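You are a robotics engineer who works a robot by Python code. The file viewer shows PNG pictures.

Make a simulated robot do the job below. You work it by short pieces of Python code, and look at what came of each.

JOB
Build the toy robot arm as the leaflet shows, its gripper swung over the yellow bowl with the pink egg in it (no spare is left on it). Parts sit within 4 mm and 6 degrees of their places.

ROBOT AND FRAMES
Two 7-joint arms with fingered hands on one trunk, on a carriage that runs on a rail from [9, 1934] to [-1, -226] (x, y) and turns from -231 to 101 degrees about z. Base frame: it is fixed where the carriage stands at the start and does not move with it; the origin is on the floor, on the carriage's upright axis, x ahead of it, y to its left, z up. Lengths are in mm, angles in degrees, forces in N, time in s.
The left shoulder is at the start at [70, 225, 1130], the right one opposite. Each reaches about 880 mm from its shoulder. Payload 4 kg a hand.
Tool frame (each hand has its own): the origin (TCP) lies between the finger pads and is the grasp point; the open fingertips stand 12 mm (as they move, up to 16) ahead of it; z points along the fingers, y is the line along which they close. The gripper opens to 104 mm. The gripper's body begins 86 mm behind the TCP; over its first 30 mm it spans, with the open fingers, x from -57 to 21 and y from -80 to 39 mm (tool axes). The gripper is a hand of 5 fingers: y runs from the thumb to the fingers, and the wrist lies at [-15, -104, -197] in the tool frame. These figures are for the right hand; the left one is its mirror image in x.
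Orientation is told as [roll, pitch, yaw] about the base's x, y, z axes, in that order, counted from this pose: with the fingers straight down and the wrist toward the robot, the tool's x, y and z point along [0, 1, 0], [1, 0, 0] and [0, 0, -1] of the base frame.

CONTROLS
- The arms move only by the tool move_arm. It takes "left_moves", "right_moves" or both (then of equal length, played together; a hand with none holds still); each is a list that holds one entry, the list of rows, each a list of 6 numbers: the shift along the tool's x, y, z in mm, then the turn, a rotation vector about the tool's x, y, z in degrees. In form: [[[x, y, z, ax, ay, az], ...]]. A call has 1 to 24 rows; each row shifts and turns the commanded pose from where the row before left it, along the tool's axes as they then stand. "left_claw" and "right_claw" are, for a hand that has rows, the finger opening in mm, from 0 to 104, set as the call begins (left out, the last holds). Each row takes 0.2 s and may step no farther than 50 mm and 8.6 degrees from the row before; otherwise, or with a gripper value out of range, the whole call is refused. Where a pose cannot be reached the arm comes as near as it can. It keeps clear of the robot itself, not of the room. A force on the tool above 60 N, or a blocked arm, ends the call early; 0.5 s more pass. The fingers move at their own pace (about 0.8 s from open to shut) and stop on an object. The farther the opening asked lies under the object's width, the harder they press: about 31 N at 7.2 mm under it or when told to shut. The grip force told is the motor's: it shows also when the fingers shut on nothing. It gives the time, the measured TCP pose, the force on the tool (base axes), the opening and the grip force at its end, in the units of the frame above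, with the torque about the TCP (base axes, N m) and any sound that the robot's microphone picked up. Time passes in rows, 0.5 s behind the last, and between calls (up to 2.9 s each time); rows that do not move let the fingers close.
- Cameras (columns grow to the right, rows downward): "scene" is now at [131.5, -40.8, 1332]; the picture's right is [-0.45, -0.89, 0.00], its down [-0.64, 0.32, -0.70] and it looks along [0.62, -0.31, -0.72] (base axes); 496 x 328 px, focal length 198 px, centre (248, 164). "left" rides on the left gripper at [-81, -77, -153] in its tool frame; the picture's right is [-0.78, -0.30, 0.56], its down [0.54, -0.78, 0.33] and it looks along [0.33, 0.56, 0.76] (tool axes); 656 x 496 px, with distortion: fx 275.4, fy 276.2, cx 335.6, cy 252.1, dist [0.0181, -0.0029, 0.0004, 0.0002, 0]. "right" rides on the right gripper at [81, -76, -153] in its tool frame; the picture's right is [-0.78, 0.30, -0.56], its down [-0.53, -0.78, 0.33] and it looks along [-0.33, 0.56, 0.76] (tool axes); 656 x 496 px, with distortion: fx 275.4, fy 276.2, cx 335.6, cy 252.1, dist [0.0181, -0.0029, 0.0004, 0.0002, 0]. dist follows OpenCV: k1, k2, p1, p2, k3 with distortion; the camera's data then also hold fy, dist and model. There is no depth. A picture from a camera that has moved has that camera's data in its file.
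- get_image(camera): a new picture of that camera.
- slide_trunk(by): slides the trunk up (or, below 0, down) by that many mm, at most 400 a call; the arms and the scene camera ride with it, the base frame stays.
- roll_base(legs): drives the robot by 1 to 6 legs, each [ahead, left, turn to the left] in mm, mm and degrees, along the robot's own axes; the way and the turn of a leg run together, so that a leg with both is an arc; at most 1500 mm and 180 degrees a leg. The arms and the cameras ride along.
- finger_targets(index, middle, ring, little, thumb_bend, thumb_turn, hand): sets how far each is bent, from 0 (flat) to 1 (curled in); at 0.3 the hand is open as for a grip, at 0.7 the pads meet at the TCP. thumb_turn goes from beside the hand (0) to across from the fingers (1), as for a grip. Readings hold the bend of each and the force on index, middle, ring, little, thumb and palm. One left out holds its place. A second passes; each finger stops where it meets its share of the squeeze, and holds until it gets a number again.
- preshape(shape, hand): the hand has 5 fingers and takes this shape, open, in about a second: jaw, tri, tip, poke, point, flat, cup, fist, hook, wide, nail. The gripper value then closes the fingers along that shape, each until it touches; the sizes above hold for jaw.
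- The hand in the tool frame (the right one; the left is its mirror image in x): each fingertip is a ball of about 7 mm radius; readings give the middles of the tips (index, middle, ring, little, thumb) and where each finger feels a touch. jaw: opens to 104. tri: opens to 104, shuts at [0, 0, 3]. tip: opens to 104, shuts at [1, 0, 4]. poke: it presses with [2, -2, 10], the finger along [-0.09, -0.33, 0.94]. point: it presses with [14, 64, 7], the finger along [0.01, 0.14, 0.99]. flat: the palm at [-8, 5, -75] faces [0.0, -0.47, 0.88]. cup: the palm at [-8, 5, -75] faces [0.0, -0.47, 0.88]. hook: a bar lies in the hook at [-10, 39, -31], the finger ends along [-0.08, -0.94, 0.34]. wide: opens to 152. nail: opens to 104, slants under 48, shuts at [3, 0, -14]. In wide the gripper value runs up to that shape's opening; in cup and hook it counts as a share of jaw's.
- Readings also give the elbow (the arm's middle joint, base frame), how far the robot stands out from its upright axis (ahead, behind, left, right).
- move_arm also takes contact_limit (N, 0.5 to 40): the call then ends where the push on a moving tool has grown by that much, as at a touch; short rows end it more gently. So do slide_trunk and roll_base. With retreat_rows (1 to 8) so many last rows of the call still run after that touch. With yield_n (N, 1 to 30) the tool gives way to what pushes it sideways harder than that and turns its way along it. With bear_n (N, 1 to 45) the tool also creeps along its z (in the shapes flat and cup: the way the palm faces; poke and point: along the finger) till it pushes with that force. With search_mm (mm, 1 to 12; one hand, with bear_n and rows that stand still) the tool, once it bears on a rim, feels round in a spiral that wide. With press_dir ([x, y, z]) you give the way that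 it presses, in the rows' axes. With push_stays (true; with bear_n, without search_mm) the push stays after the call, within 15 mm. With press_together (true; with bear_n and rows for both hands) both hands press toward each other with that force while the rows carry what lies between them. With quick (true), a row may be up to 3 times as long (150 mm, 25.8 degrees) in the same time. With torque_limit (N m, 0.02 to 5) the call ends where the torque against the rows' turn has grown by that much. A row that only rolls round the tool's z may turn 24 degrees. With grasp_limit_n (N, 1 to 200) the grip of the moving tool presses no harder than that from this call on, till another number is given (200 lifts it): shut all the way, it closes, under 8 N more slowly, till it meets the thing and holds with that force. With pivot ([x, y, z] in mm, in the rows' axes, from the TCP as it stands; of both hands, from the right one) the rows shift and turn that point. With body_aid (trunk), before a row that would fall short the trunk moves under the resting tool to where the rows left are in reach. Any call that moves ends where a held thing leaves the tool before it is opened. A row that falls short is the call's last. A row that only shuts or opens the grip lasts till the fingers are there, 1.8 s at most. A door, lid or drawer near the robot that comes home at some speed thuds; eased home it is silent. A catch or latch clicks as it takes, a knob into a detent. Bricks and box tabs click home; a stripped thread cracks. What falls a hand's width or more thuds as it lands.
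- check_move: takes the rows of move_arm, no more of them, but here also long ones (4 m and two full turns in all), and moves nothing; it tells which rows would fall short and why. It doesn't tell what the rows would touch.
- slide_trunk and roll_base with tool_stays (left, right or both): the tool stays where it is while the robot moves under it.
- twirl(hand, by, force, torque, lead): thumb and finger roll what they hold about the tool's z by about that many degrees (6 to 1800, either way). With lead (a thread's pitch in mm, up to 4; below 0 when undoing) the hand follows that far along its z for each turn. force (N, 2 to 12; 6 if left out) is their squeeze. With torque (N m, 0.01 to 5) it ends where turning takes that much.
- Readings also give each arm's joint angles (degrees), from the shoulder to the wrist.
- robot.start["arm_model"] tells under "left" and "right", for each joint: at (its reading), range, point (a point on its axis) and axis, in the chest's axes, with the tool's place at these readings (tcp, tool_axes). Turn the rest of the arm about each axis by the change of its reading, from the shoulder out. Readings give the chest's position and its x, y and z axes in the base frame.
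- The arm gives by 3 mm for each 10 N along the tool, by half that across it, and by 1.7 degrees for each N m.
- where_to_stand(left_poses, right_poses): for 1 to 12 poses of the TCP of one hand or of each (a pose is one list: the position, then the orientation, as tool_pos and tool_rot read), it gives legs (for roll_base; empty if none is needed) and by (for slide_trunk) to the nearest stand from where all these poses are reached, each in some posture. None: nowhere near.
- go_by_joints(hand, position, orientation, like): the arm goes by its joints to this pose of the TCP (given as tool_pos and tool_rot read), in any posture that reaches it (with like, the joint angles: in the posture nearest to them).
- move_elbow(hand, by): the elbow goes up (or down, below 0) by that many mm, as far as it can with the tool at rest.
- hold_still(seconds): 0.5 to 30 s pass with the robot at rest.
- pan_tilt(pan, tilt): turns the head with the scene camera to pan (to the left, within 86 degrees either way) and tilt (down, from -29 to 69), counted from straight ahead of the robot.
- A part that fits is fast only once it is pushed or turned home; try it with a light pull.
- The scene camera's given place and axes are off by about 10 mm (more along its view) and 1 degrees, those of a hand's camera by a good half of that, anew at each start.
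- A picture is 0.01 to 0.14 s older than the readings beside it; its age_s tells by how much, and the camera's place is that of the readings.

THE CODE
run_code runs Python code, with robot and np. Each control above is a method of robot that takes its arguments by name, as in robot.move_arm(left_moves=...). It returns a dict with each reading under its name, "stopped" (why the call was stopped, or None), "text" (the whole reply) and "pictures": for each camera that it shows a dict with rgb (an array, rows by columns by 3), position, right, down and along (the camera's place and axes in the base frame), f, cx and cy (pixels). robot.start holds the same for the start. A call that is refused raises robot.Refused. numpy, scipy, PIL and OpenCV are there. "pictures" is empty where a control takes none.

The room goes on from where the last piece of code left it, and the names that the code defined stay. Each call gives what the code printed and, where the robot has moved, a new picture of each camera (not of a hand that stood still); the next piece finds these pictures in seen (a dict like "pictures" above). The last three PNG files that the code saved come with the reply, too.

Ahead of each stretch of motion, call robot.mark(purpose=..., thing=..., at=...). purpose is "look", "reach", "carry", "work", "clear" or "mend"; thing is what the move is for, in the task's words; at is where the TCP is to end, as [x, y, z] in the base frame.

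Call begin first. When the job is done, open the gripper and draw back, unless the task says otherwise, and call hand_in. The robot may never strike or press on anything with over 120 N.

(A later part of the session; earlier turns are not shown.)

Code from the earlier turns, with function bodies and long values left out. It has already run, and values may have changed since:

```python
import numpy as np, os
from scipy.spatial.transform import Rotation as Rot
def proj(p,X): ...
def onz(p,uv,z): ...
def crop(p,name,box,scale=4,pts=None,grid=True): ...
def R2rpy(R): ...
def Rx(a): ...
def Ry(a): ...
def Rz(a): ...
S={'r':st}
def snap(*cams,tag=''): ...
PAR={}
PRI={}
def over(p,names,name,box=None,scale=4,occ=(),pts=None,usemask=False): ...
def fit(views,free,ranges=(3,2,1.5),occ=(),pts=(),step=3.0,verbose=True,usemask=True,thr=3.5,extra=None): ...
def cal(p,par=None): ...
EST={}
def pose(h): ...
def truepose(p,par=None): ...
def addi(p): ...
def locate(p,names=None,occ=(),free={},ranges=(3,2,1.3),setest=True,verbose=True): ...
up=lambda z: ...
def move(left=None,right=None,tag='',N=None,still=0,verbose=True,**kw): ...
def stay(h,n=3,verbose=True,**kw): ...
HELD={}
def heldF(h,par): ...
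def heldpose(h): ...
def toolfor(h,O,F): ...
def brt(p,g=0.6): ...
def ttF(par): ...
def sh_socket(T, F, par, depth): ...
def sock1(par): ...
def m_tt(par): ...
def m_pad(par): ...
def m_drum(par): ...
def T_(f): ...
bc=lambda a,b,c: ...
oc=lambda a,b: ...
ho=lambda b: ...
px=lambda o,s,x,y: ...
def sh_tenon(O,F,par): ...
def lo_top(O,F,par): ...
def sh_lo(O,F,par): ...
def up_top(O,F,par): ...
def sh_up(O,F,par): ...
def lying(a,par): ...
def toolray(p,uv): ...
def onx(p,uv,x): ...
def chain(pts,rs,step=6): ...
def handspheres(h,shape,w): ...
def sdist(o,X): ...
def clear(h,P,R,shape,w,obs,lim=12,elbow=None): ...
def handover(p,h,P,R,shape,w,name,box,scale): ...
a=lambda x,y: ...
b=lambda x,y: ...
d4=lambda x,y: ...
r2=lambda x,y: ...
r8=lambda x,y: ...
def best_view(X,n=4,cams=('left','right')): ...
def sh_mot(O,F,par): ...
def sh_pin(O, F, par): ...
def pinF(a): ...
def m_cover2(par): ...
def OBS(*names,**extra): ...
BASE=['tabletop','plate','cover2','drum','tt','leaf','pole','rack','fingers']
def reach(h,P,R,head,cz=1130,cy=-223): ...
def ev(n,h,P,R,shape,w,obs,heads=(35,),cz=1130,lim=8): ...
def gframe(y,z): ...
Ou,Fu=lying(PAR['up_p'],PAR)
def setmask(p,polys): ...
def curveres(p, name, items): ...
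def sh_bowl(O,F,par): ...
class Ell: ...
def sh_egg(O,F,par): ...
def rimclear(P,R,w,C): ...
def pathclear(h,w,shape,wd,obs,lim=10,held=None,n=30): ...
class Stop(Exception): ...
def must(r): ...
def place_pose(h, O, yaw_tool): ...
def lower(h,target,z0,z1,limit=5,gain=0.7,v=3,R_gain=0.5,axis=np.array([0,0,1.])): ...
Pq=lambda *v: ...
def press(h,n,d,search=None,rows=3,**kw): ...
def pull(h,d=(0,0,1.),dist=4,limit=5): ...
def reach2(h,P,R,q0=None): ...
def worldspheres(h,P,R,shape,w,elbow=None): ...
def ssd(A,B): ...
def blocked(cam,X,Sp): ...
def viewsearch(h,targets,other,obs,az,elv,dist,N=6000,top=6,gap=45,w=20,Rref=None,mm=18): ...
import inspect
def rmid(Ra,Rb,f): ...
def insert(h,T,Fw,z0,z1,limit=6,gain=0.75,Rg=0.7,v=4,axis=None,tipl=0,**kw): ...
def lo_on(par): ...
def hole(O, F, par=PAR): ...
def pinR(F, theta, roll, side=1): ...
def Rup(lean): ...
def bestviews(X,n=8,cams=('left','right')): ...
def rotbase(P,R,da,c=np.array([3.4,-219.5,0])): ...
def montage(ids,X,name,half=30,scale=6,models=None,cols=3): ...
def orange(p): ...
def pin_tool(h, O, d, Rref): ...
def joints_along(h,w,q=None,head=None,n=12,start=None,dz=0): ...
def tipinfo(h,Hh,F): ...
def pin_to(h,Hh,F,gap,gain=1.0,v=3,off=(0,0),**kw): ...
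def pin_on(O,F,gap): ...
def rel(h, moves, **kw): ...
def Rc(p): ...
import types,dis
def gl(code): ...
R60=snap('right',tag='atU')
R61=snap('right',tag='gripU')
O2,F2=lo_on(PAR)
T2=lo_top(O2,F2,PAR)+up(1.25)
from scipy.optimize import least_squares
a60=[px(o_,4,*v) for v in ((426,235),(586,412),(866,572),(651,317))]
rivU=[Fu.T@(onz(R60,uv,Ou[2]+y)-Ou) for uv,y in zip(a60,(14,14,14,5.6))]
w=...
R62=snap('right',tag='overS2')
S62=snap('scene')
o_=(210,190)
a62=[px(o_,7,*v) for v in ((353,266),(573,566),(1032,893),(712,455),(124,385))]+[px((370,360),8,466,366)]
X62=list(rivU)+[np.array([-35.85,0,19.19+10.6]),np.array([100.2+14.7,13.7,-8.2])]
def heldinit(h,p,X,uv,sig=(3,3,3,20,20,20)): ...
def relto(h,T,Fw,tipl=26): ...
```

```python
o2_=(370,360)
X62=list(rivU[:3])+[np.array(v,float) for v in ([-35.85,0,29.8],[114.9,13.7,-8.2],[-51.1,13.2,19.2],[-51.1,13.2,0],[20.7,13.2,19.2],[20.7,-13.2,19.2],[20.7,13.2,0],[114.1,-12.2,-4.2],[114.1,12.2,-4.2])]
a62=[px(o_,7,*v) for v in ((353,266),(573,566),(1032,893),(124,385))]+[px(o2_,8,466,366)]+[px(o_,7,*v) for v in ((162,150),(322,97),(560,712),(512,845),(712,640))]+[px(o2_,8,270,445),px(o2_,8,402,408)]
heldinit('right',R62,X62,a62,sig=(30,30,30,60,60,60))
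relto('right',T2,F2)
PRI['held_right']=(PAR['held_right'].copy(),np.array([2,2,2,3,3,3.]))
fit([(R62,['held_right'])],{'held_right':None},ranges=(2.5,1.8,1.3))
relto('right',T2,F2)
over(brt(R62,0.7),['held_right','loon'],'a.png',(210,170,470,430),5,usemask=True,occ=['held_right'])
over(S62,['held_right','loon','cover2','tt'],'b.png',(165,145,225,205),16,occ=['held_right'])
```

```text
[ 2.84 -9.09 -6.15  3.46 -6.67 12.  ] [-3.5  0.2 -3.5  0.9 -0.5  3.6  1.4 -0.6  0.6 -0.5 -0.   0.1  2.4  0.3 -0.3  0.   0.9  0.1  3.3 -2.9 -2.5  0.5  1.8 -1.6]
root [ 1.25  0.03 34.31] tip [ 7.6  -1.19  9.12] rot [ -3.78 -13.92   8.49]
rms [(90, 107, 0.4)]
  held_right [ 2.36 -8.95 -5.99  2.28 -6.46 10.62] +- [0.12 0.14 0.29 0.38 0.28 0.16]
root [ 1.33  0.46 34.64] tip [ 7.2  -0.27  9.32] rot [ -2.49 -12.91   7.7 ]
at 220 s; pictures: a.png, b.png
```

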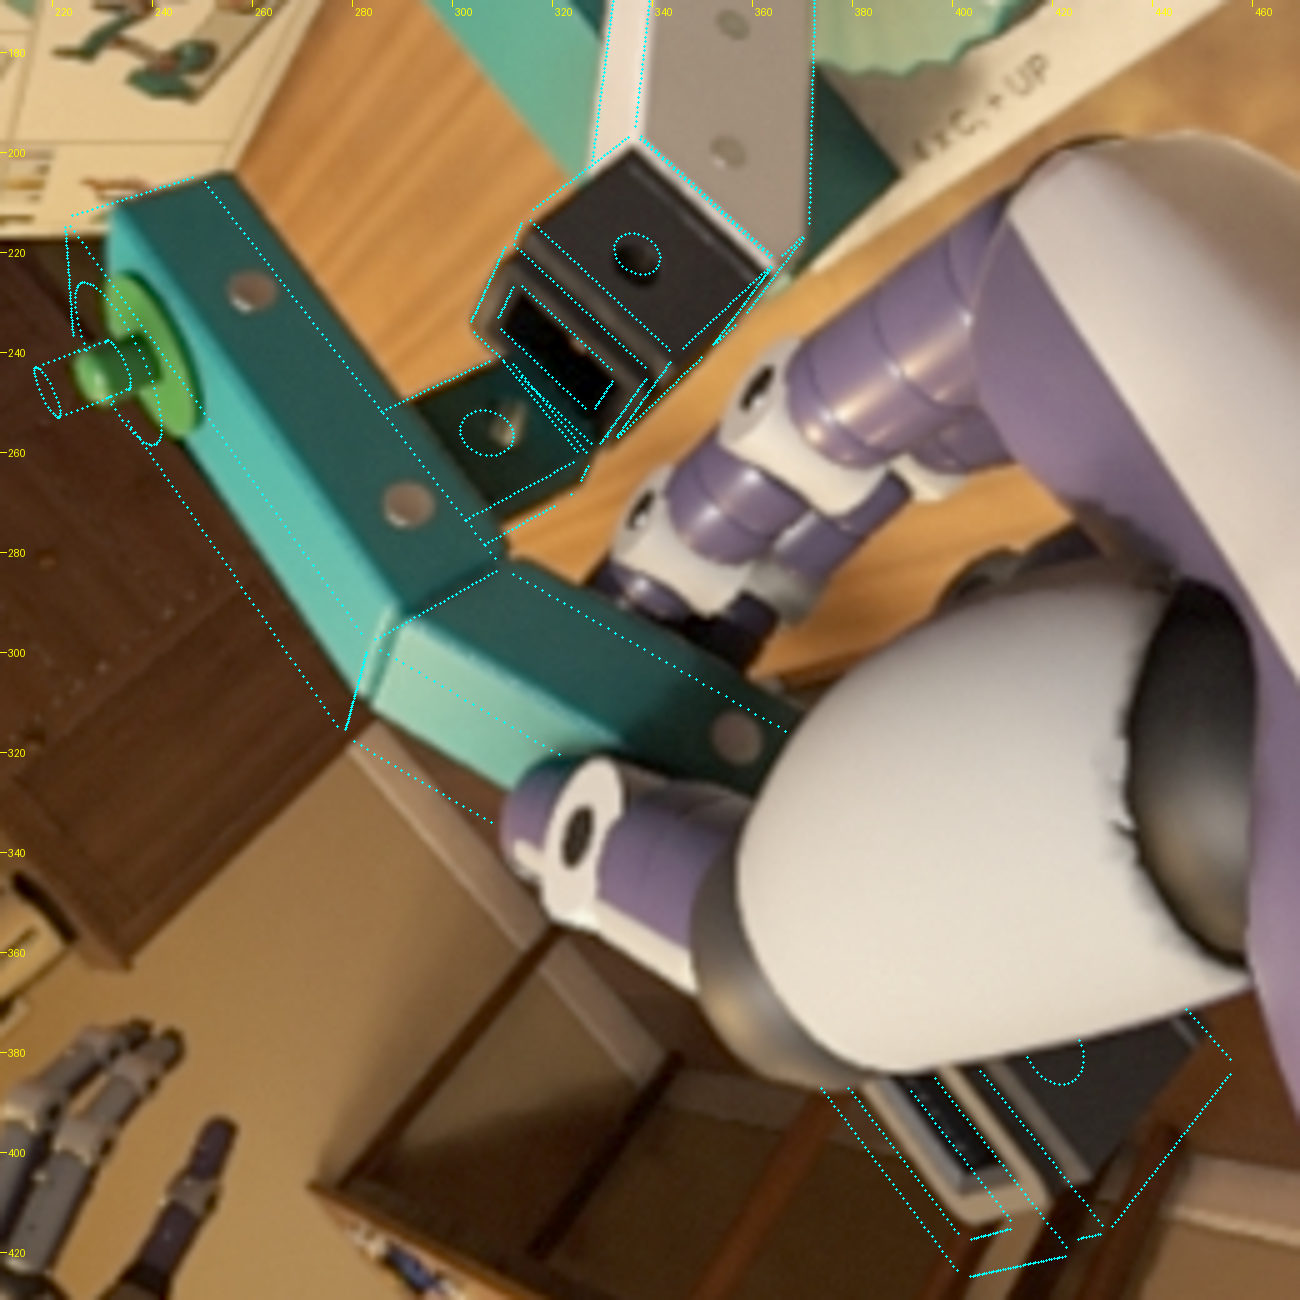

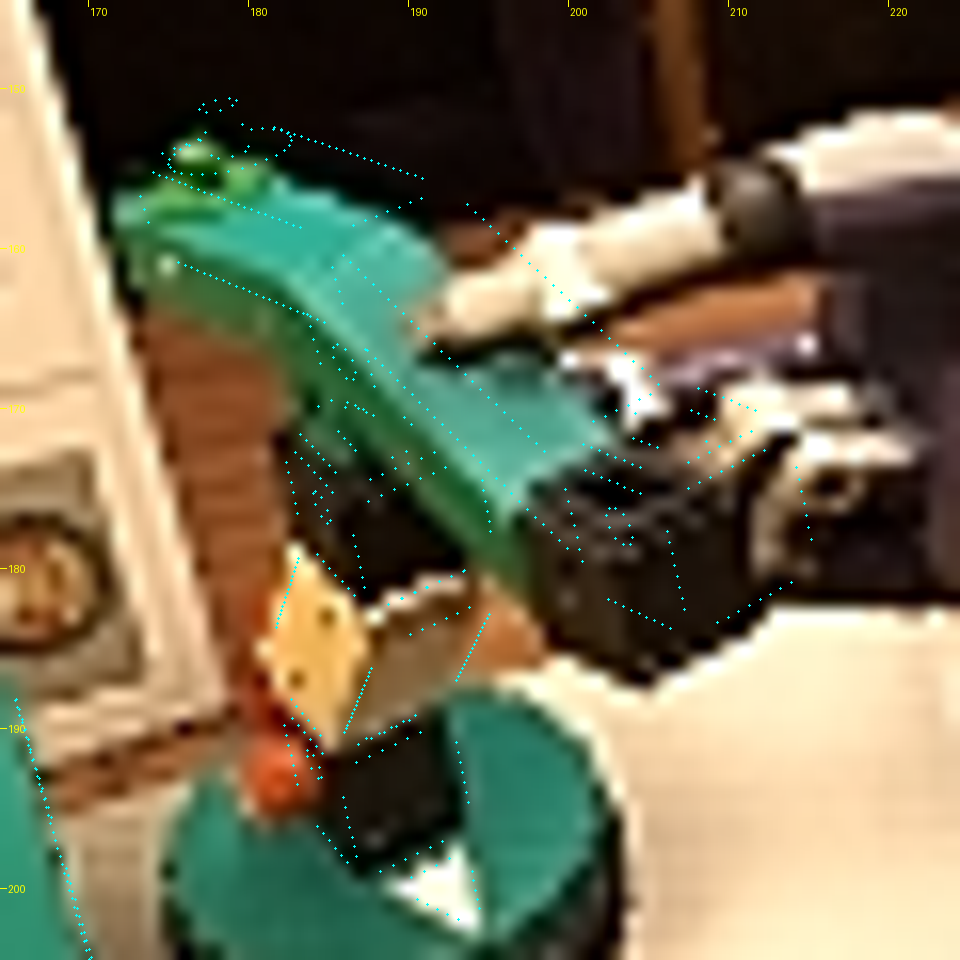

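```python
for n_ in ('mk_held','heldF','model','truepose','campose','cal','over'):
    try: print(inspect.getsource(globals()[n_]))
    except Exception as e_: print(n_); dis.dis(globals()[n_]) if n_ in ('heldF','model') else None
print(HELD['right'][:2]); print(R62['P'],truepose(R62)[0],pose('right')[0])
```

```text
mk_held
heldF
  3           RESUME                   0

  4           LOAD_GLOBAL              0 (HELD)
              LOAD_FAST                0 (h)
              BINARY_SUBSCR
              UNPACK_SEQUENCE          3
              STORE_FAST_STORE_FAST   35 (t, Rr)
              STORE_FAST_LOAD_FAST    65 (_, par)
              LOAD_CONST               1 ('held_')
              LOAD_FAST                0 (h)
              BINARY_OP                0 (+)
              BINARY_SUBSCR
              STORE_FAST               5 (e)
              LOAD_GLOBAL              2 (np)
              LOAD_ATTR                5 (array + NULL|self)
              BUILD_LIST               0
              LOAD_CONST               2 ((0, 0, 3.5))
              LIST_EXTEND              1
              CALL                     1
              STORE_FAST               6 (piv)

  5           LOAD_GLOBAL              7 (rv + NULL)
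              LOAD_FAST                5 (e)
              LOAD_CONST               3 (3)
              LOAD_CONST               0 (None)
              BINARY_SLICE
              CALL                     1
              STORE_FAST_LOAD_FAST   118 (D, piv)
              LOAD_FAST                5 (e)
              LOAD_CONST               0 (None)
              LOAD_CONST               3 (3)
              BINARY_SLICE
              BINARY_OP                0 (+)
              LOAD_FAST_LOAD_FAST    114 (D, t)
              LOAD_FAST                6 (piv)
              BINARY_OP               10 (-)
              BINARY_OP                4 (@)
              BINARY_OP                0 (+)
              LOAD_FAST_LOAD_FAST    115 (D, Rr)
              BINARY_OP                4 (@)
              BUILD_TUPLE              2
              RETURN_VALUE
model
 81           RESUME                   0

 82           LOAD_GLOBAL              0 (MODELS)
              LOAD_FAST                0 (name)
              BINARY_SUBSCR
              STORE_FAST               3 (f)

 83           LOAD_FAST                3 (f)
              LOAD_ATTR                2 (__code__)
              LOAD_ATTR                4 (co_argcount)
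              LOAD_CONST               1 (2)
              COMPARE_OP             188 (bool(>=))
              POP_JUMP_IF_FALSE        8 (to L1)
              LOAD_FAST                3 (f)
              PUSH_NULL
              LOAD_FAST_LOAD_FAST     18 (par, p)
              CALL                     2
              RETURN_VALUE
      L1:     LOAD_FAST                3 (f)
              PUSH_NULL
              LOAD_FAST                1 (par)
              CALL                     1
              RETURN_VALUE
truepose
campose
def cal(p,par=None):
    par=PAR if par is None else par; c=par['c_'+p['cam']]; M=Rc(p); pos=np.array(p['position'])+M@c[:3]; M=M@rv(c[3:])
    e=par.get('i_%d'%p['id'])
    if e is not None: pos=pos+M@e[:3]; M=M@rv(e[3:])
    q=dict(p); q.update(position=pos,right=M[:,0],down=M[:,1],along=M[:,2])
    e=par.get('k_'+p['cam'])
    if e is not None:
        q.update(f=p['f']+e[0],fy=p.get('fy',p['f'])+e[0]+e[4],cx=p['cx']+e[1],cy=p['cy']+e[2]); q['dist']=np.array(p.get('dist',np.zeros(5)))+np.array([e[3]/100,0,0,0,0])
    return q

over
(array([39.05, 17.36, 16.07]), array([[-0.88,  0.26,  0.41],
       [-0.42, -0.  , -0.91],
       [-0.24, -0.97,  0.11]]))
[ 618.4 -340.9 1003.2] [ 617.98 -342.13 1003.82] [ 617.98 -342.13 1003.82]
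at 220 s; pictures: none, as the robot has not moved
```

```python
def heldinit(h,p,X,uv,sig=(10,10,10,40,40,40)):
    pc=cal(p); P,R=truepose(p)
    def f_(x):
        par=dict(PAR); par['held_'+h]=x; t,Rr=heldF(h,par)
        return np.concatenate([(np.array(proj(pc,P+R@(t+Rr@np.array(a)))).ravel()[:2]-b) for a,b in zip(X,uv)]+[x/np.array(sig)*0.5])
    s_=least_squares(f_,PAR['held_'+h]); PAR['held_'+h]=s_.x; print(s_.x,np.round(s_.fun[:-6],1))
rivU=[Fu.T@(onz(cal(R60),uv,Ou[2]+y)-Ou) for uv,y in zip(a60,(14,14,14,5.6))]; print(np.round(rivU,1))
X62[:3]=rivU[:3]
heldinit('right',R62,X62,a62)
relto('right',T2,F2)
PRI['held_right']=(PAR['held_right'].copy(),np.array([2,2,2,3,3,3.]))
fit([(R62,['held_right'])],{'held_right':None},ranges=(2.5,1.8,1.3))
relto('right',T2,F2)
fit([(R62,['held_right']),(S62,['held_right'])],{'held_right':None},ranges=(1.5,1.2))
relto('right',T2,F2)
over(brt(R62,0.7),['held_right','loon'],'a.png',(210,170,470,430),5,usemask=True,occ=['held_right'])
over(S62,['held_right','loon','cover2','tt'],'b.png',(165,145,225,205),16,occ=['held_right'])
```

```text
[[-30.1  14.    9.5]
 [  7.9  14.    9.9]
 [ 54.9  14.   -6.5]
 [ -0.2   5.6 -14.6]]
[-0.66 -2.83 -1.65  1.59 -6.58 11.22] [-0.  -0.  -1.1 -0.7 -1.4 -0.5  0.4  0.2  0.4  0.5 -1.5  0.5  1.2  0.1 -0.8  1.7  0.9  0.7  3.  -2.  -2.5  0.1  1.5 -0.6]
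root [ 0.83 -4.5  27.73] tip [ 7.01 -4.97  2.48] rot [ -1.97 -13.67   7.61]
rms [(90, 269, 0.46)]
  held_right [-1.77 -2.79 -1.16  3.41 -3.5  11.02] +- [0.09 0.07 0.14 0.18 0.16 0.1 ]
root [ 1.32 -3.78 28.  ] tip [ 7.26 -5.63  2.75] rot [ -4.76 -13.02   5.46]
rms [(90, 253, 0.41), (91, 55, 0.57)]
  held_right [-1.81 -2.72 -1.02  3.48 -3.41 11.03] +- [0.09 0.07 0.14 0.18 0.15 0.1 ]
root [ 1.28 -3.88 27.95] tip [ 7.22 -5.78  2.71] rot [ -4.85 -13.     5.4 ]
at 220 s; pictures: a.png, b.png
```

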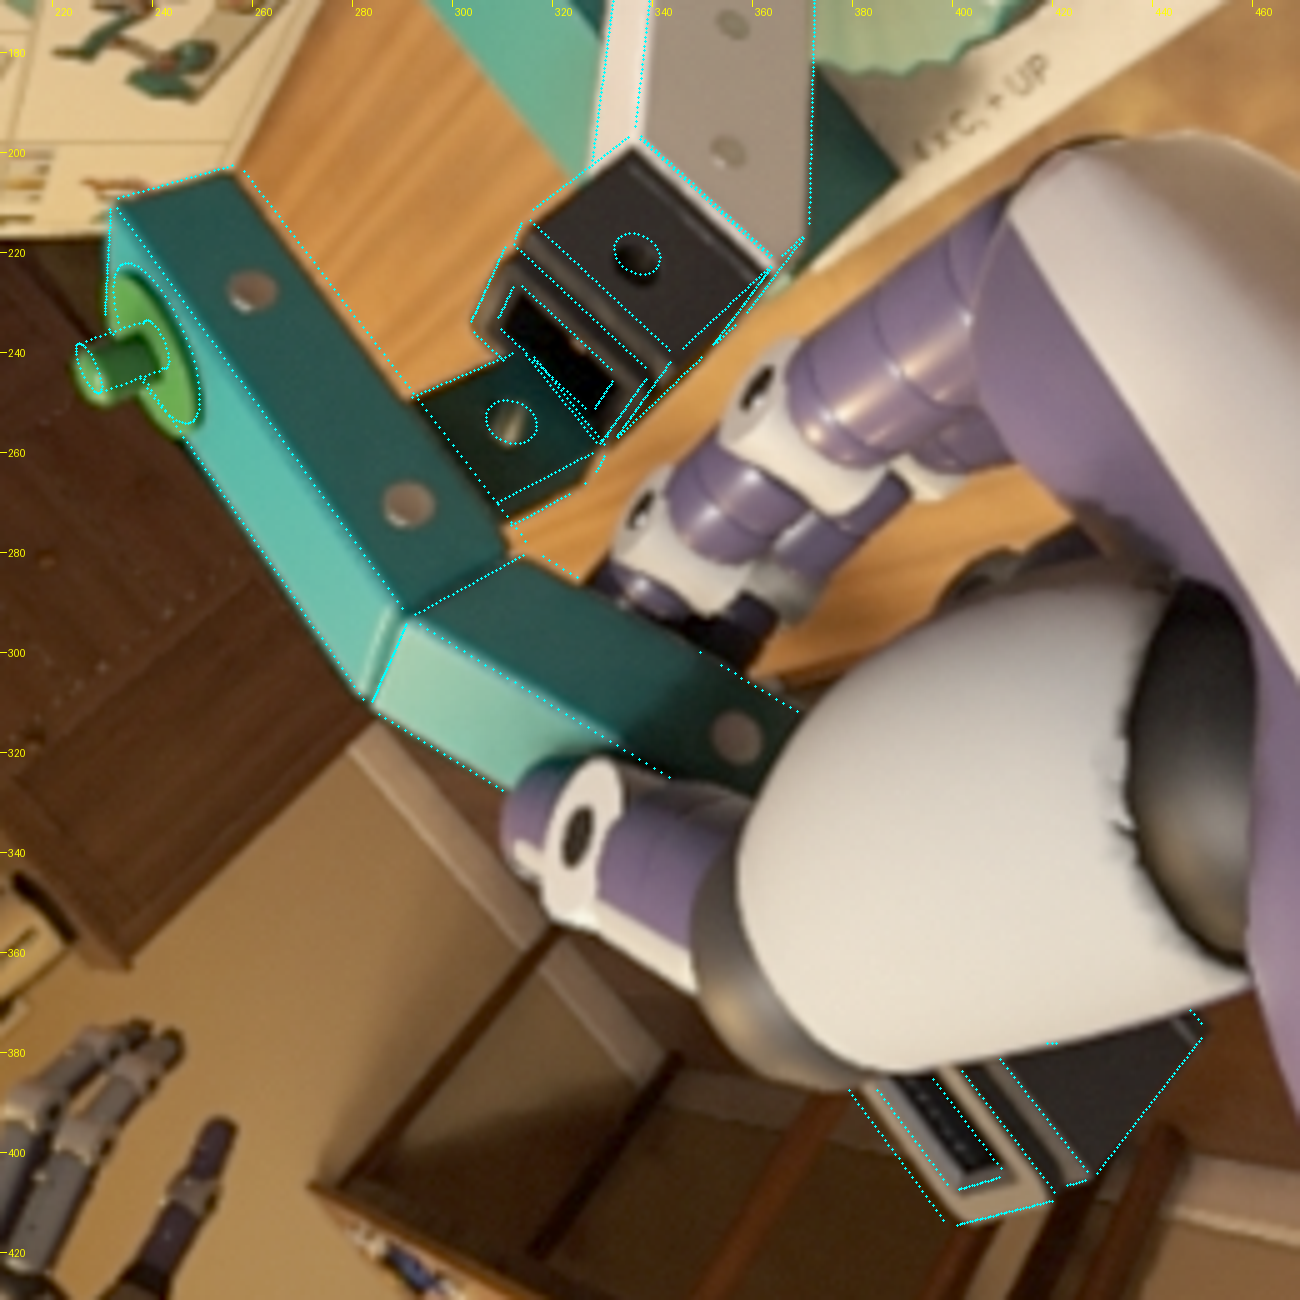

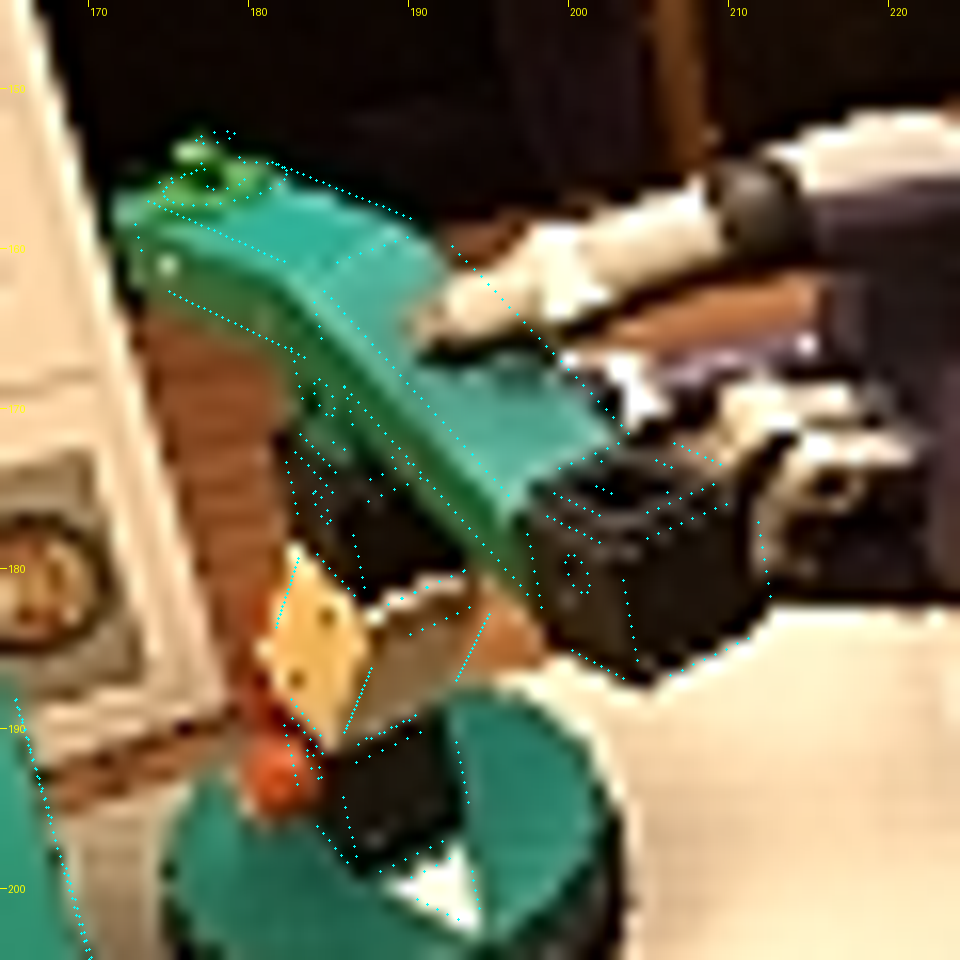

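```python
R63=snap('right',tag='overS2b'); R63['mask']=R62['mask']
print(np.abs(np.asarray(R63['rgb']).astype(float)-R62['rgb'])[200:330,220:330].mean())
def heldfit(h,obs_,sig=(10,10,10,40,40,40)):
    # obs_: list of (picture, link points, pixels, sigma px); first picture is the hand's own
    P,R=truepose(obs_[0][0]); pcs=[cal(o[0]) for o in obs_]
    def f_(x):
        par=dict(PAR); par['held_'+h]=x; t,Rr=heldF(h,par)
        return np.concatenate([(np.array(proj(pc,P+R@(t+Rr@np.array(a)))).ravel()[:2]-b)/o[3] for pc,o in zip(pcs,obs_) for a,b in zip(o[1],o[2])]+[x/np.array(sig)])
    s_=least_squares(f_,PAR['held_'+h],loss='soft_l1'); PAR['held_'+h]=s_.x; print(s_.x,np.round(s_.fun[:-6],1))
oS=(165,145)
XS=[np.array(v,float) for v in ([-35.85,0,29.5],[-30.1,-14,9.6],[100.2,0,-4.2],[114.9,-13.7,-34.2])]
aS=[px(oS,16,*v) for v in ((198,152),(167,264),(630,497),(648,690))]
heldfit('right',[(R62,X62,a62,0.8),(S62,XS,aS,0.35)])
relto('right',T2,F2)
PRI['held_right']=(PAR['held_right'].copy(),np.array([1,1,1,1,1,1.]))
fit([(R62,['held_right']),(S62,['held_right'])],{'held_right':None},ranges=(1.5,1.2,1.2))
relto('right',T2,F2)
over(brt(R63,0.7),['held_right'],'a.png',(210,170,470,430),5,usemask=True,occ=['held_right'])
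over(S62,['held_right','loon','cover2','tt'],'b.png',(165,145,225,205),16,occ=['held_right'])
```

```text
4.461934731934732
[-1.5  -2.62 -0.29  2.5  -4.93 11.06] [ 0.5  0.3 -0.4 -0.1 -1.5  0.4  0.2  0.  -1.1 -0.1 -1.6  0.4  1.6  0.2  0.3  2.8  0.7  1.4  4.4 -1.5 -5.2 -0.6  0.6 -1.6  0.8 -1.4  1.4  0.8  0.7 -4.3  0.1 -1.1]
root [ 0.95 -5.21 27.75] tip [ 6.99 -6.39  2.49] rot [ -3.39 -13.28   6.42]
rms [(90, 239, 0.36), (91, 63, 0.57)]
  held_right [-1.82 -2.8  -0.38  0.7  -5.28  9.88] +- [0.08 0.07 0.14 0.21 0.15 0.11]
root [ 1.18 -4.71 28.13] tip [ 6.88 -5.03  2.76] rot [ -1.37 -12.62   5.93]
at 220 s; pictures: a.png, b.png
```

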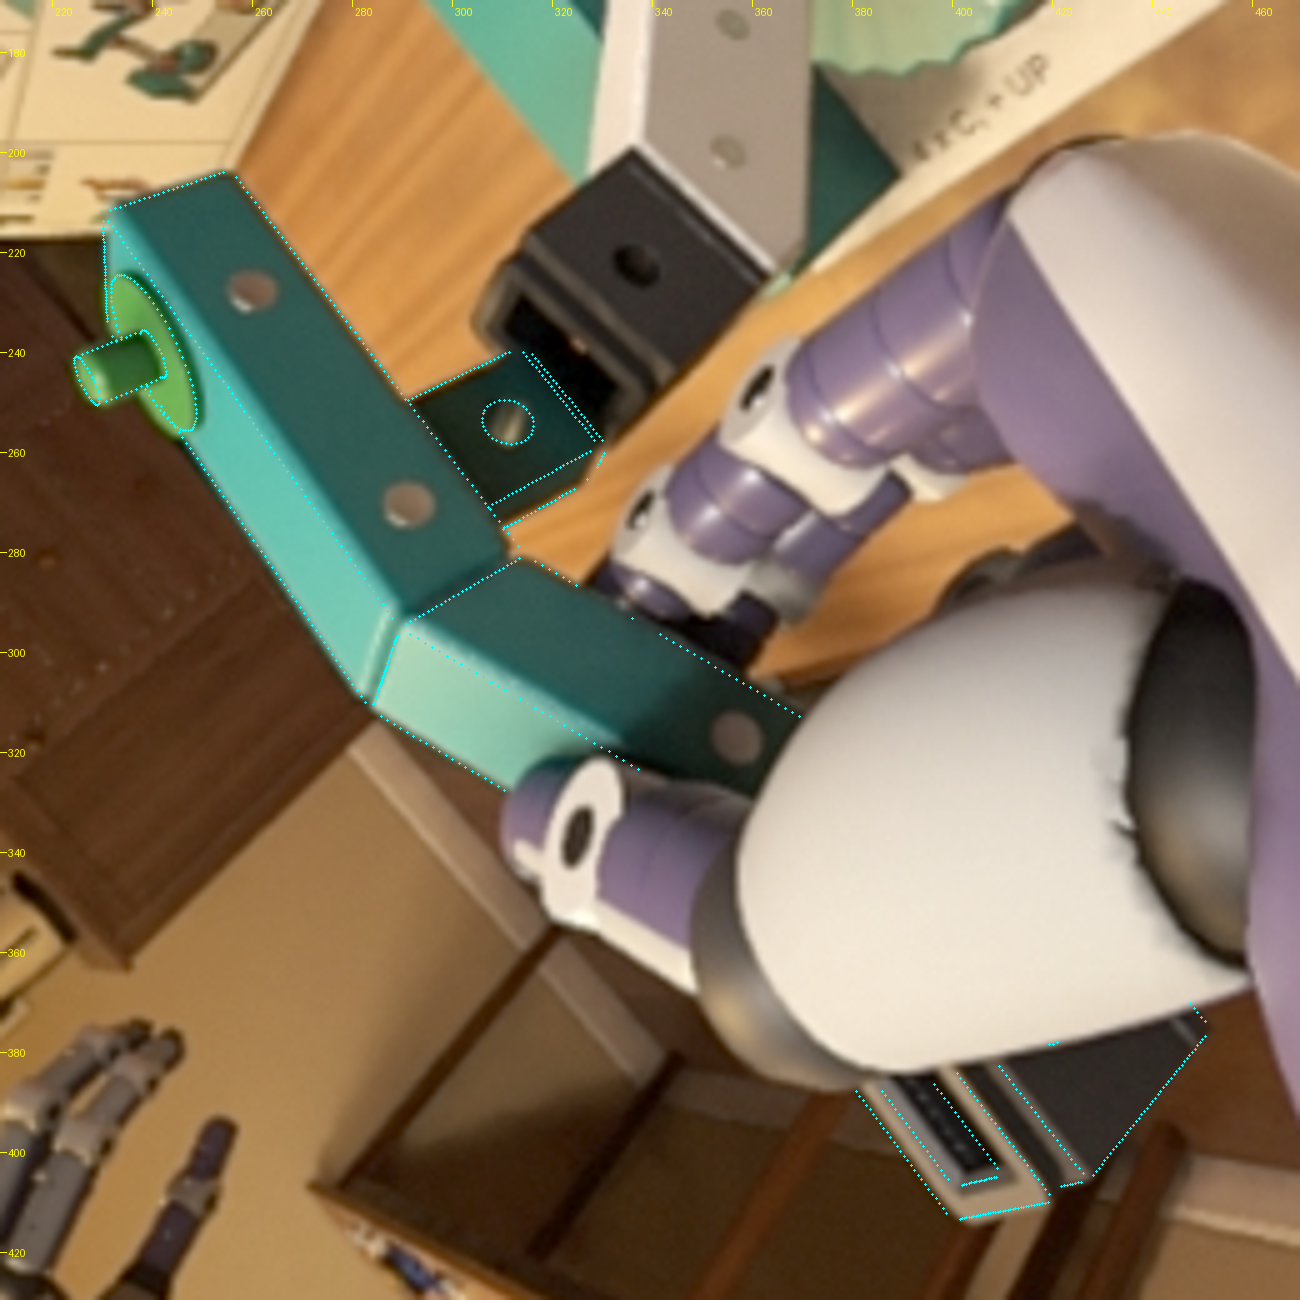

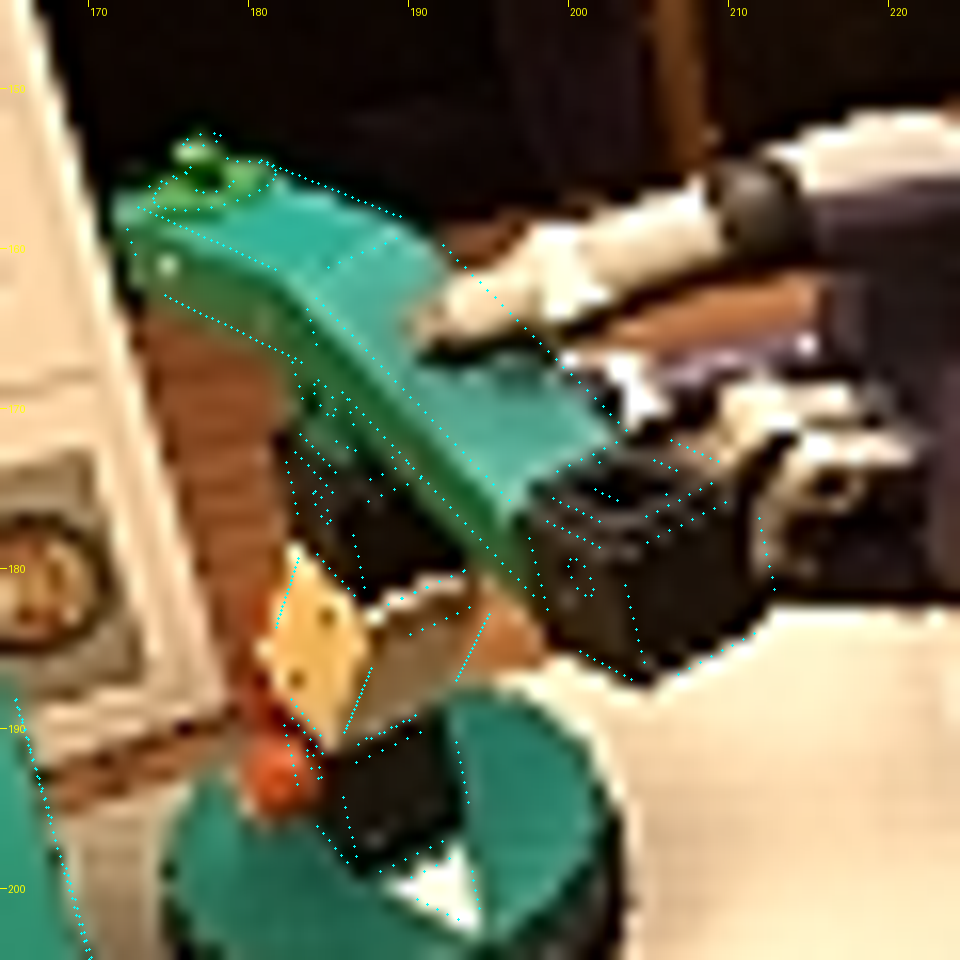

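```python
PAR['loT']=np.array([PAR['loT'][0],PAR['loT'][1],0,0.]); PRI['loT']=(np.array([1.0,0.5,0,0]),np.array([1.,1.5,1,1.5]))
def lo_on(par):
    O,F=sock1(par); a=par['loT']; D=F@Rz(a[3])@Ry(a[1])@Rx(a[2]); piv=O-up(13); return piv+D@np.array([0,0,13+a[0]+0.3]),D
fit([(R62,['loon','tt','redon','plate','leaf','cover2','drum']),(S62,['loon'])],{'loT':None,'tt':None,'i_%d'%R62['id']:None},ranges=(2,1.5,1.2),occ=['held_right'])
EST['right']=truepose(R62)
O2,F2=lo_on(PAR); T2=lo_top(O2,F2,PAR)+up(1.25); print(T2,PAR['tt'])
relto('right',T2,F2)
over(brt(R62,0.7),['held_right','loon','tt'],'a.png',(270,110,410,290),6,usemask=True,occ=['held_right'])
obs=OBS(*BASE,'bowlsolid','redon','loon','pin1')
ev('final','right',*toolfor('right',T2,F2),'tri',14,obs,heads=(20,),cz=1140,lim=14)
ev('final open','right',*toolfor('right',T2,F2),'tri',30,obs,heads=(20,),cz=1140,lim=14)
print(R2rpy(toolfor('right',T2,F2)[1]))
```

```text
rms [(90, 694, 0.29), (91, 29, 0.55)]
  loT [ 2.96  1.12 -1.99 -0.94] +- [0.23 0.06 0.18 0.31]
  tt [-169.3] +- [0.2]
  i_90 [ 2.12  0.89 -0.29  0.04  0.07  0.04] +- [0.19 0.2  0.17 0.04 0.03 0.02]
[ 657.4  -330.78  971.43] [-169.3]
root [-0.54 -8.1  26.24] tip [ 5.51 -7.34  0.96] rot [  0.78 -13.55   7.79]
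final:  [h20 m34 L415 [6, 25, 28, 109, 78, -79, 99]] [(4.6, 'index', 'loon')]
final open:  [h20 m34 L415 [6, 25, 28, 109, 78, -79, 99]] [(0.1, 'index', 'loon'), (13.6, 'middle', 'loon')]
[108.57  54.82   6.51]
at 220 s; pictures: a.png
```

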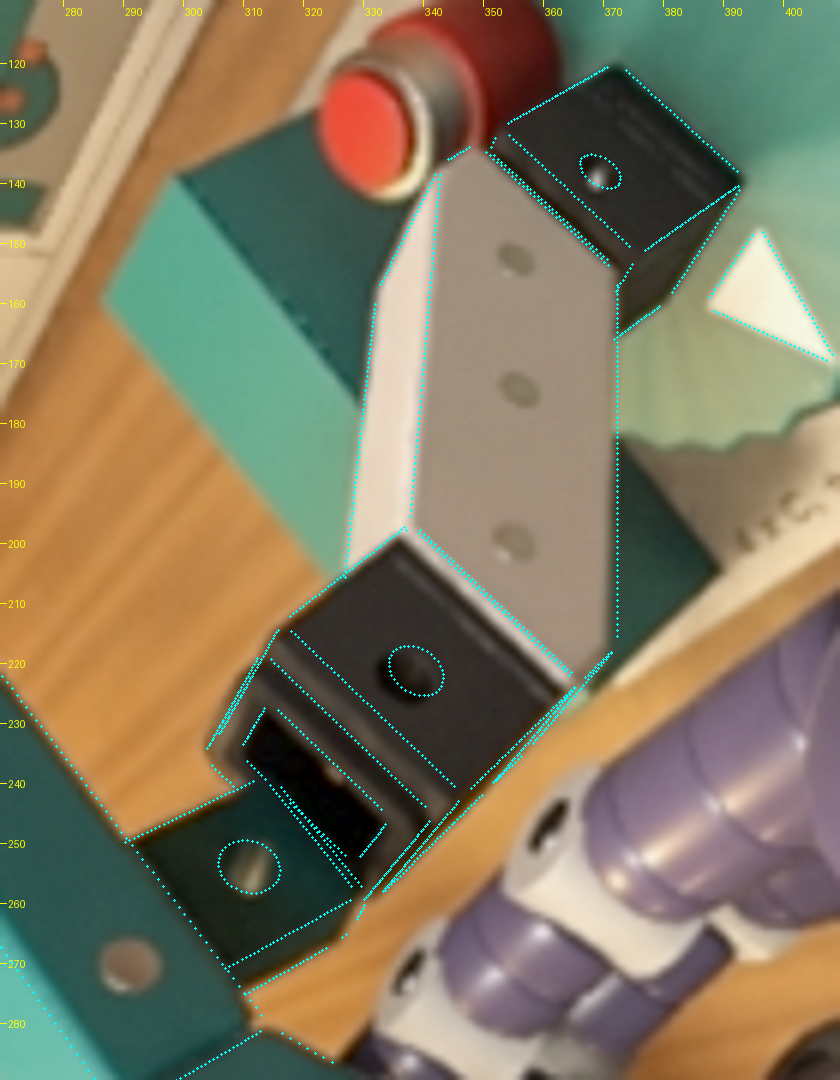

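```python
F2=Rz(-169.4)@Ry(0.8)
relto('right',T2,F2)
O,F=heldpose('right'); tip0=O-F[:,2]*26
Fm=rmid(F,F2,0.35)
w=[(*toolfor('right',tip0+up(4.5)+Fm[:,2]*26,Fm),4),(*toolfor('right',T2+F2[:,2]*(26+5),F2),4)]
pathclear('right',w,'tri',12,obs,12,held=True)
r=must(move(right=w))
def seeU(tag):
    p=snap('right',tag=tag); p['mask']=R62['mask']; s_=snap('scene'); s_['other']={'right':pose('right')}
    locate(p,['plate','leaf','cover2','drum','tt','loon','redon'],occ=['held_right'],verbose=False)
    PRI['held_right']=(PAR['held_right'].copy(),np.array([1,1,1,2,2,2.]))
    fit([(p,['held_right'])],{'held_right':None},ranges=(3,2,1.3))
    relto('right',T2,F2)
    s_['other']={'right':pose('right')}; addi(s_); fit([(s_,['plate','leaf','cover2','drum','tt','bowlon'])],{'i_%d'%s_['id']:None},occ=['held_right'],verbose=False)
    over(brt(p,0.7),['held_right','loon'],'a.png',(210,170,400,350),6,usemask=True,occ=['held_right'])
    over(s_,['held_right','loon','cover2','tt'],'b.png',(165,145,225,205),14,occ=['held_right'])
    return p,s_
R64,S64=seeU('overS2c')
```

```text
root [-0.49 -7.18 26.51] tip [ 5.41 -7.38  1.19] rot [ -1.26 -13.08   7.19]
path: [(0.2, ('held', 'loon'), 0)]
  (off target by [ 1.5   2.4  -2.18] 0.6 )
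t 221.9 stopped: None chest [-1.5, -222.1, 1140.3] [-3.5, -222.8, 19.9]
right [617.8, -341.9, 996.4] [105.0, 55.5, 4.1] F [-0.2, -0.3, 0.1] M [0.02, 0.02, 0.0] w 7.3 gf 24.6 tri ff [12.7, 11.9, 0.0, 0.1, 24.1, 0.1] 
   q [11.3, 25.6, 28.7, 110.7, 75.7, -84.9, 102.9] el [267.6, -529.0, 846.2]
rms [(93, 108, 0.44)]
  held_right [-1.08 -2.51 -0.2  -0.17 -7.41 10.57] +- [0.22 0.21 0.41 0.39 0.32 0.21]
root [-1.22 -2.1  26.72] tip [-0.35 -1.43  0.74] rot [ 1.47 -1.94  1.52]
at 222 s; pictures: scene, right, a.png, b.png
```

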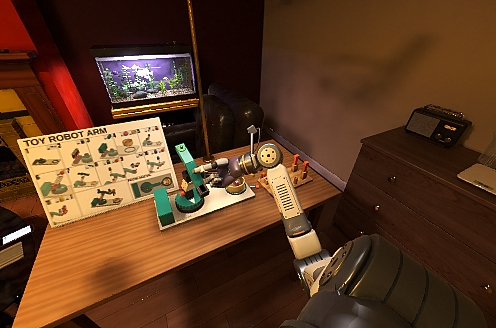

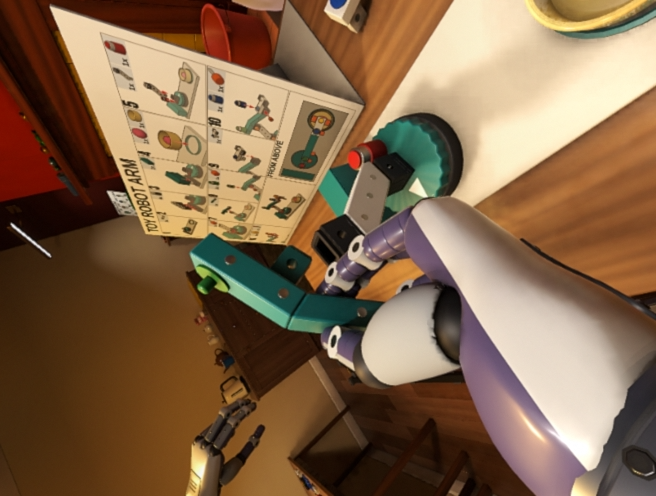

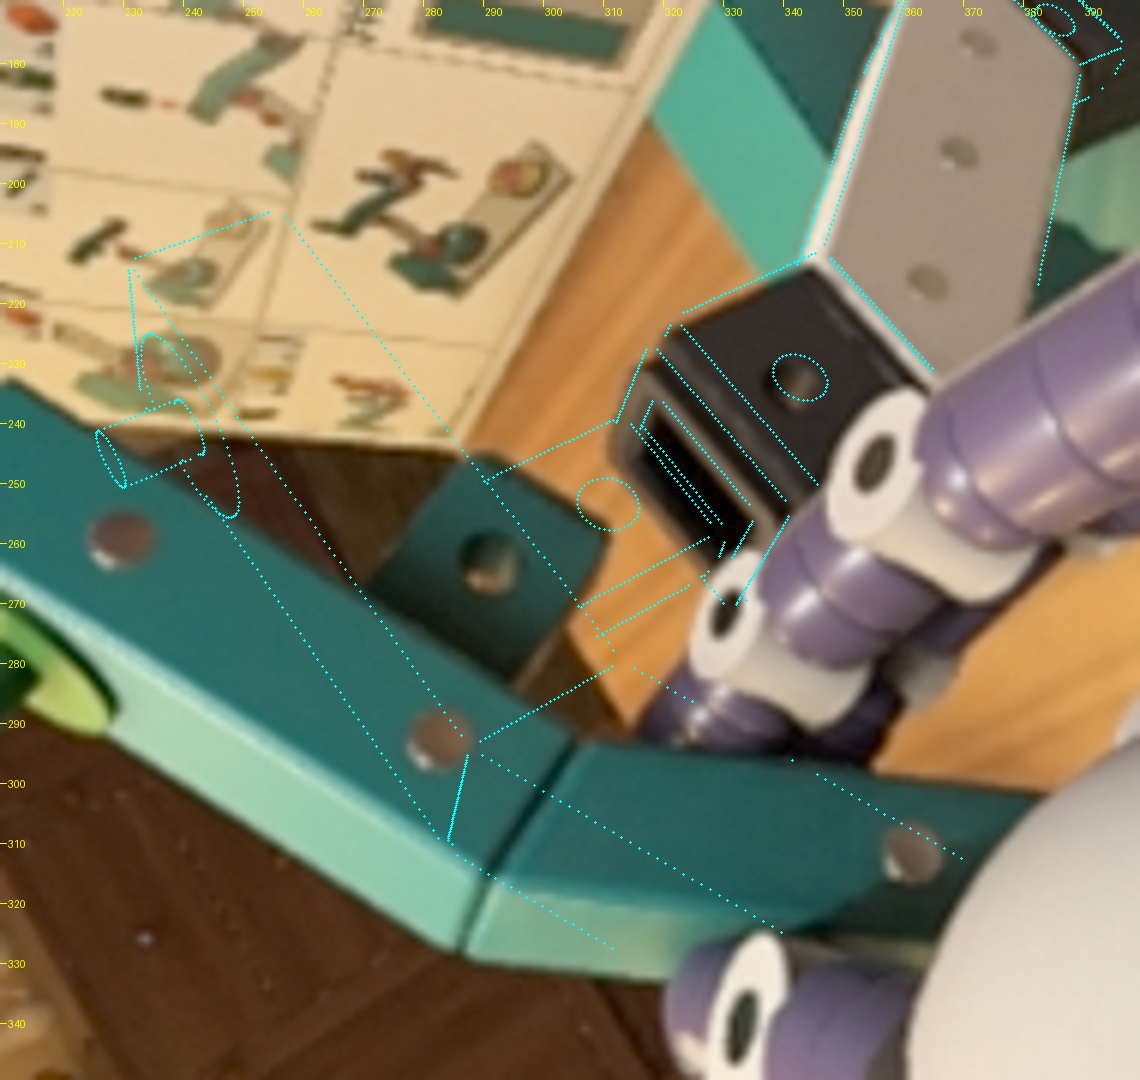

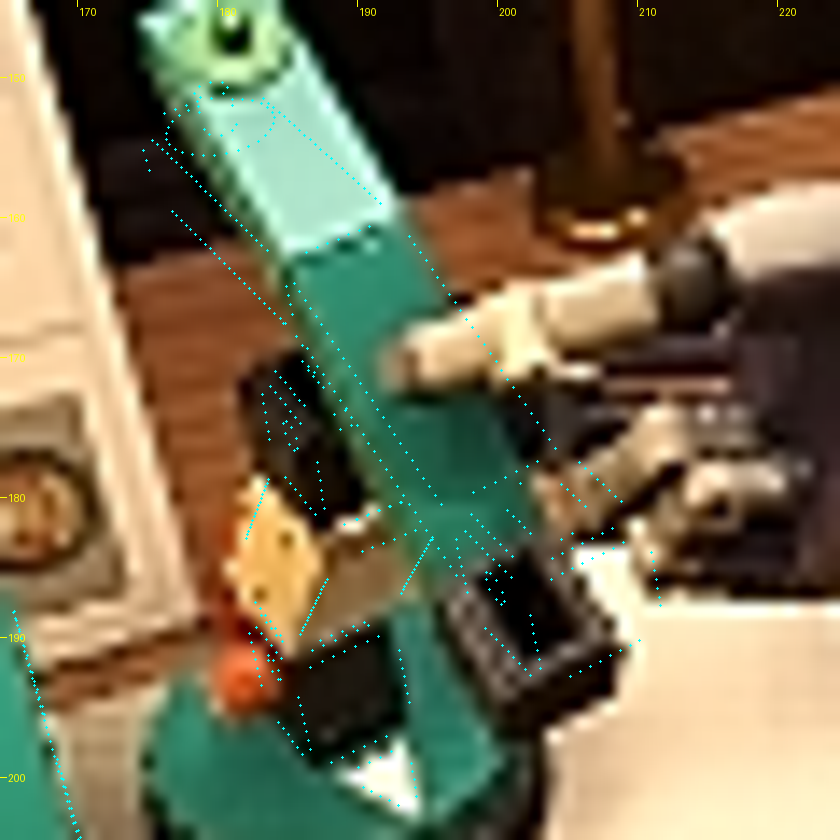

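```python
print(r['text'])
print(R62['tips'],R61['tips'])
crop(brt(R64,0.7),'a.png',(180,200,470,420),4.5)
```

```text
time: 221.9
left_tool_pos: [522.6, 126.9, 1036.0]
left_tool_rot: [14.9, 0.1, -35.2]
left_ft_force: [-0.1, 0.0, -0.4]
left_moment: [0.02, 0.04, 0.0]
left_grip_width: 49.8
left_gripper_force: 0.0
left_shape: tri
left_bend: [0.51, 0.51, 0.95, 0.96, 0.51, 1.0]
left_finger forces: [0.0, 0.0, 0.0, 0.0, 0.1, 0.1]
left_fingertips: [[-8.9, 31.8, 4.3], [8.7, 32.3, 4.6], [24.1, -7.1, -55.9], [36.1, -9.2, -62.1], [0.5, -32.4, 3.2]]
left_joint angles: [82.3, 43.1, -63.8, 98.6, 75.9, -73.7, -6.9]
left_elbow: [158.7, 309.0, 1113.1]
right_tool_pos: [617.8, -341.9, 996.4]
right_tool_rot: [105.0, 55.5, 4.1]
right_ft_force: [-0.2, -0.3, 0.1]
right_moment: [0.02, 0.02, 0.0]
right_grip_width: 7.3
right_gripper_force: 24.6
right_shape: tri
right_bend: [0.67, 0.65, 1.0, 1.0, 0.64, 1.0]
right_finger forces: [12.7, 11.9, 0.0, 0.1, 24.1, 0.1]
right_fingertips: [[9.4, 8.8, 4.7], [-5.3, 12.7, 4.4], [-25.1, -5.2, -65.2], [-37.1, -6.0, -70.7], [-5.0, -15.3, 2.3]]
right_touch: [[8.1, 5.2, 4.0], [-7.0, 8.8, 3.9], -, -, [-3.9, -10.7, 3.1]]
right_joint angles: [11.3, 25.6, 28.7, 110.7, 75.7, -84.9, 102.9]
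right_elbow: [267.6, -529.0, 846.2]
right joints allow a turn about the tool's z of: [120.0, -240.0]
trunk travel left (down, up): [-636.0, 304.0]
robot x, y, heading: [-3.5, -222.8, 19.9]
stands out: [936.0, 228.0, 2275.0, 533.0]
chest position: [-1.5, -222.1, 1140.3]
chest axes: [[0.9406, 0.3395, -0.0001], [-0.3395, 0.9406, 0.0001], [0.0001, 0.0, 1.0]]
head pan, tilt: [-48.1, 35.0]
[[  2.7  12.4   4.6]
 [-10.4  10.9   3.3]
 [-25.1  -5.2 -65.2]
 [-37.1  -6.  -70.7]
 [  0.7 -16.6   2.1]] [[  8.4   9.8   5.5]
 [ -9.8  11.7   4.6]
 [-25.5  -6.4 -60.6]
 [-35.9  -6.8 -67. ]
 [ -0.9 -16.5   3.2]]
at 222 s; pictures: a.png
```

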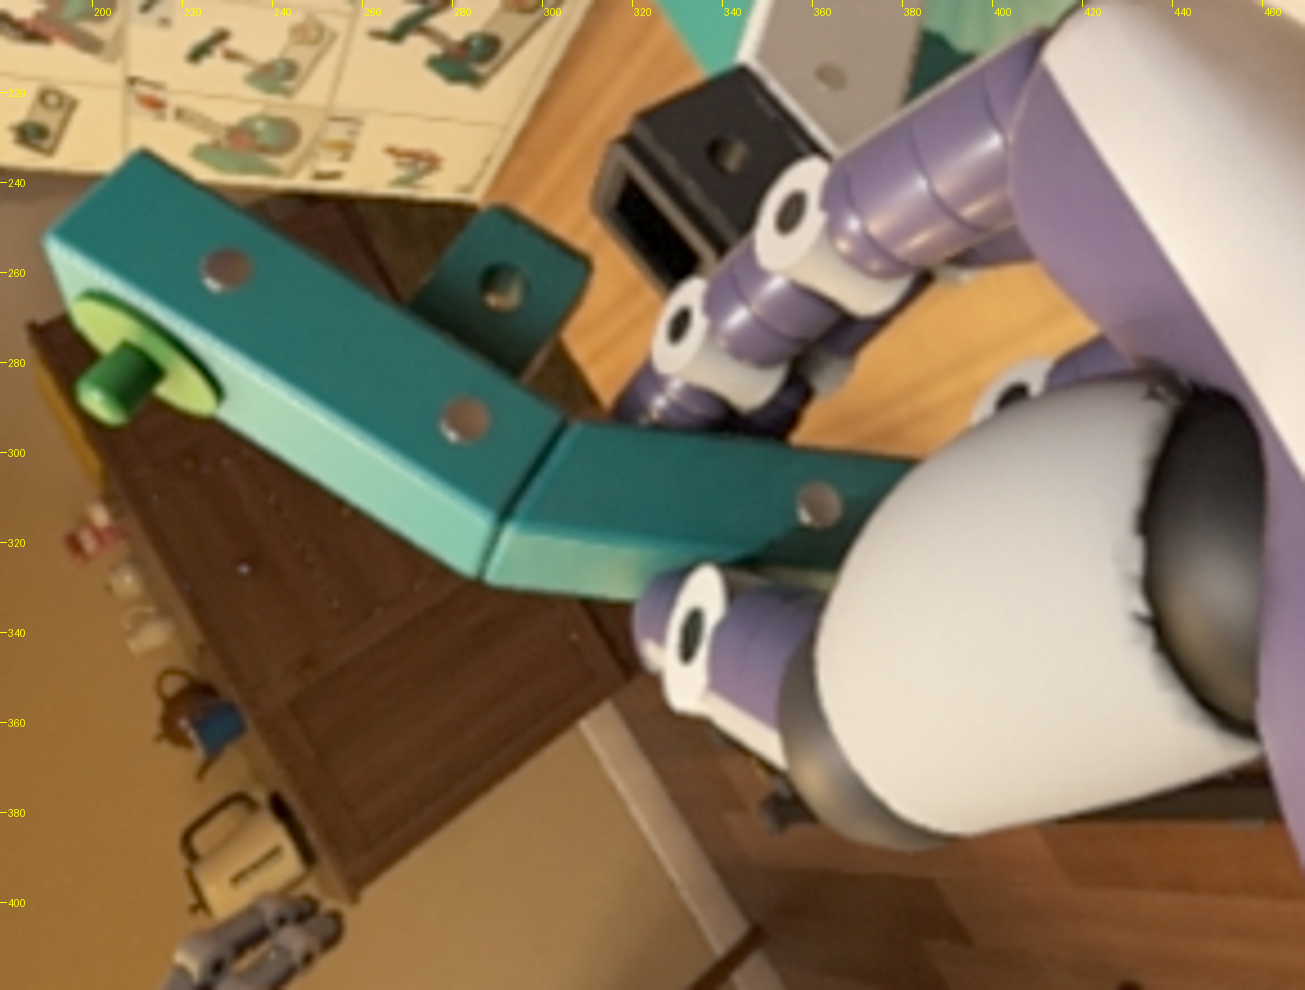

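```python
robot.mark(purpose='mend',thing='teal upper link',at=[float(x) for x in pose('right')[0]])
r=stay('right',3,grasp_limit_n=11)
R65=snap('right',tag='easeU')
crop(brt(R65,0.7),'a.png',(180,200,470,420),4.5); print(r['right_fingertips'],r['right_touch'])
```

```text
t 222.9 stopped: None chest [-1.5, -222.1, 1140.3] [-3.5, -222.8, 19.9]
right [617.8, -341.8, 996.3] [105.0, 55.5, 4.1] F [-0.5, -0.1, -0.8] M [0.03, 0.01, -0.02] w 9.0 gf 11.2 tri ff [9.6, 3.7, 0.0, 0.0, 12.6, 0.0] 
   q [11.2, 25.6, 28.7, 110.7, 75.7, -84.9, 102.9] el [267.6, -529.0, 846.2]
   tips [[9.2, 11.9, 4.2], [-9.2, 10.7, 4.3], [1.4, -16.3, 3.4]]
[[9.2, 11.9, 4.2], [-9.2, 10.7, 4.3], [-25.1, -5.2, -65.2], [-37.1, -6.0, -70.7], [1.4, -16.3, 3.4]] [[9.7, 8.8, 5.3], [-9.2, 5.9, 3.0], None, None, [1.4, -11.4, 2.8]]
at 223 s; pictures: scene, a.png
```

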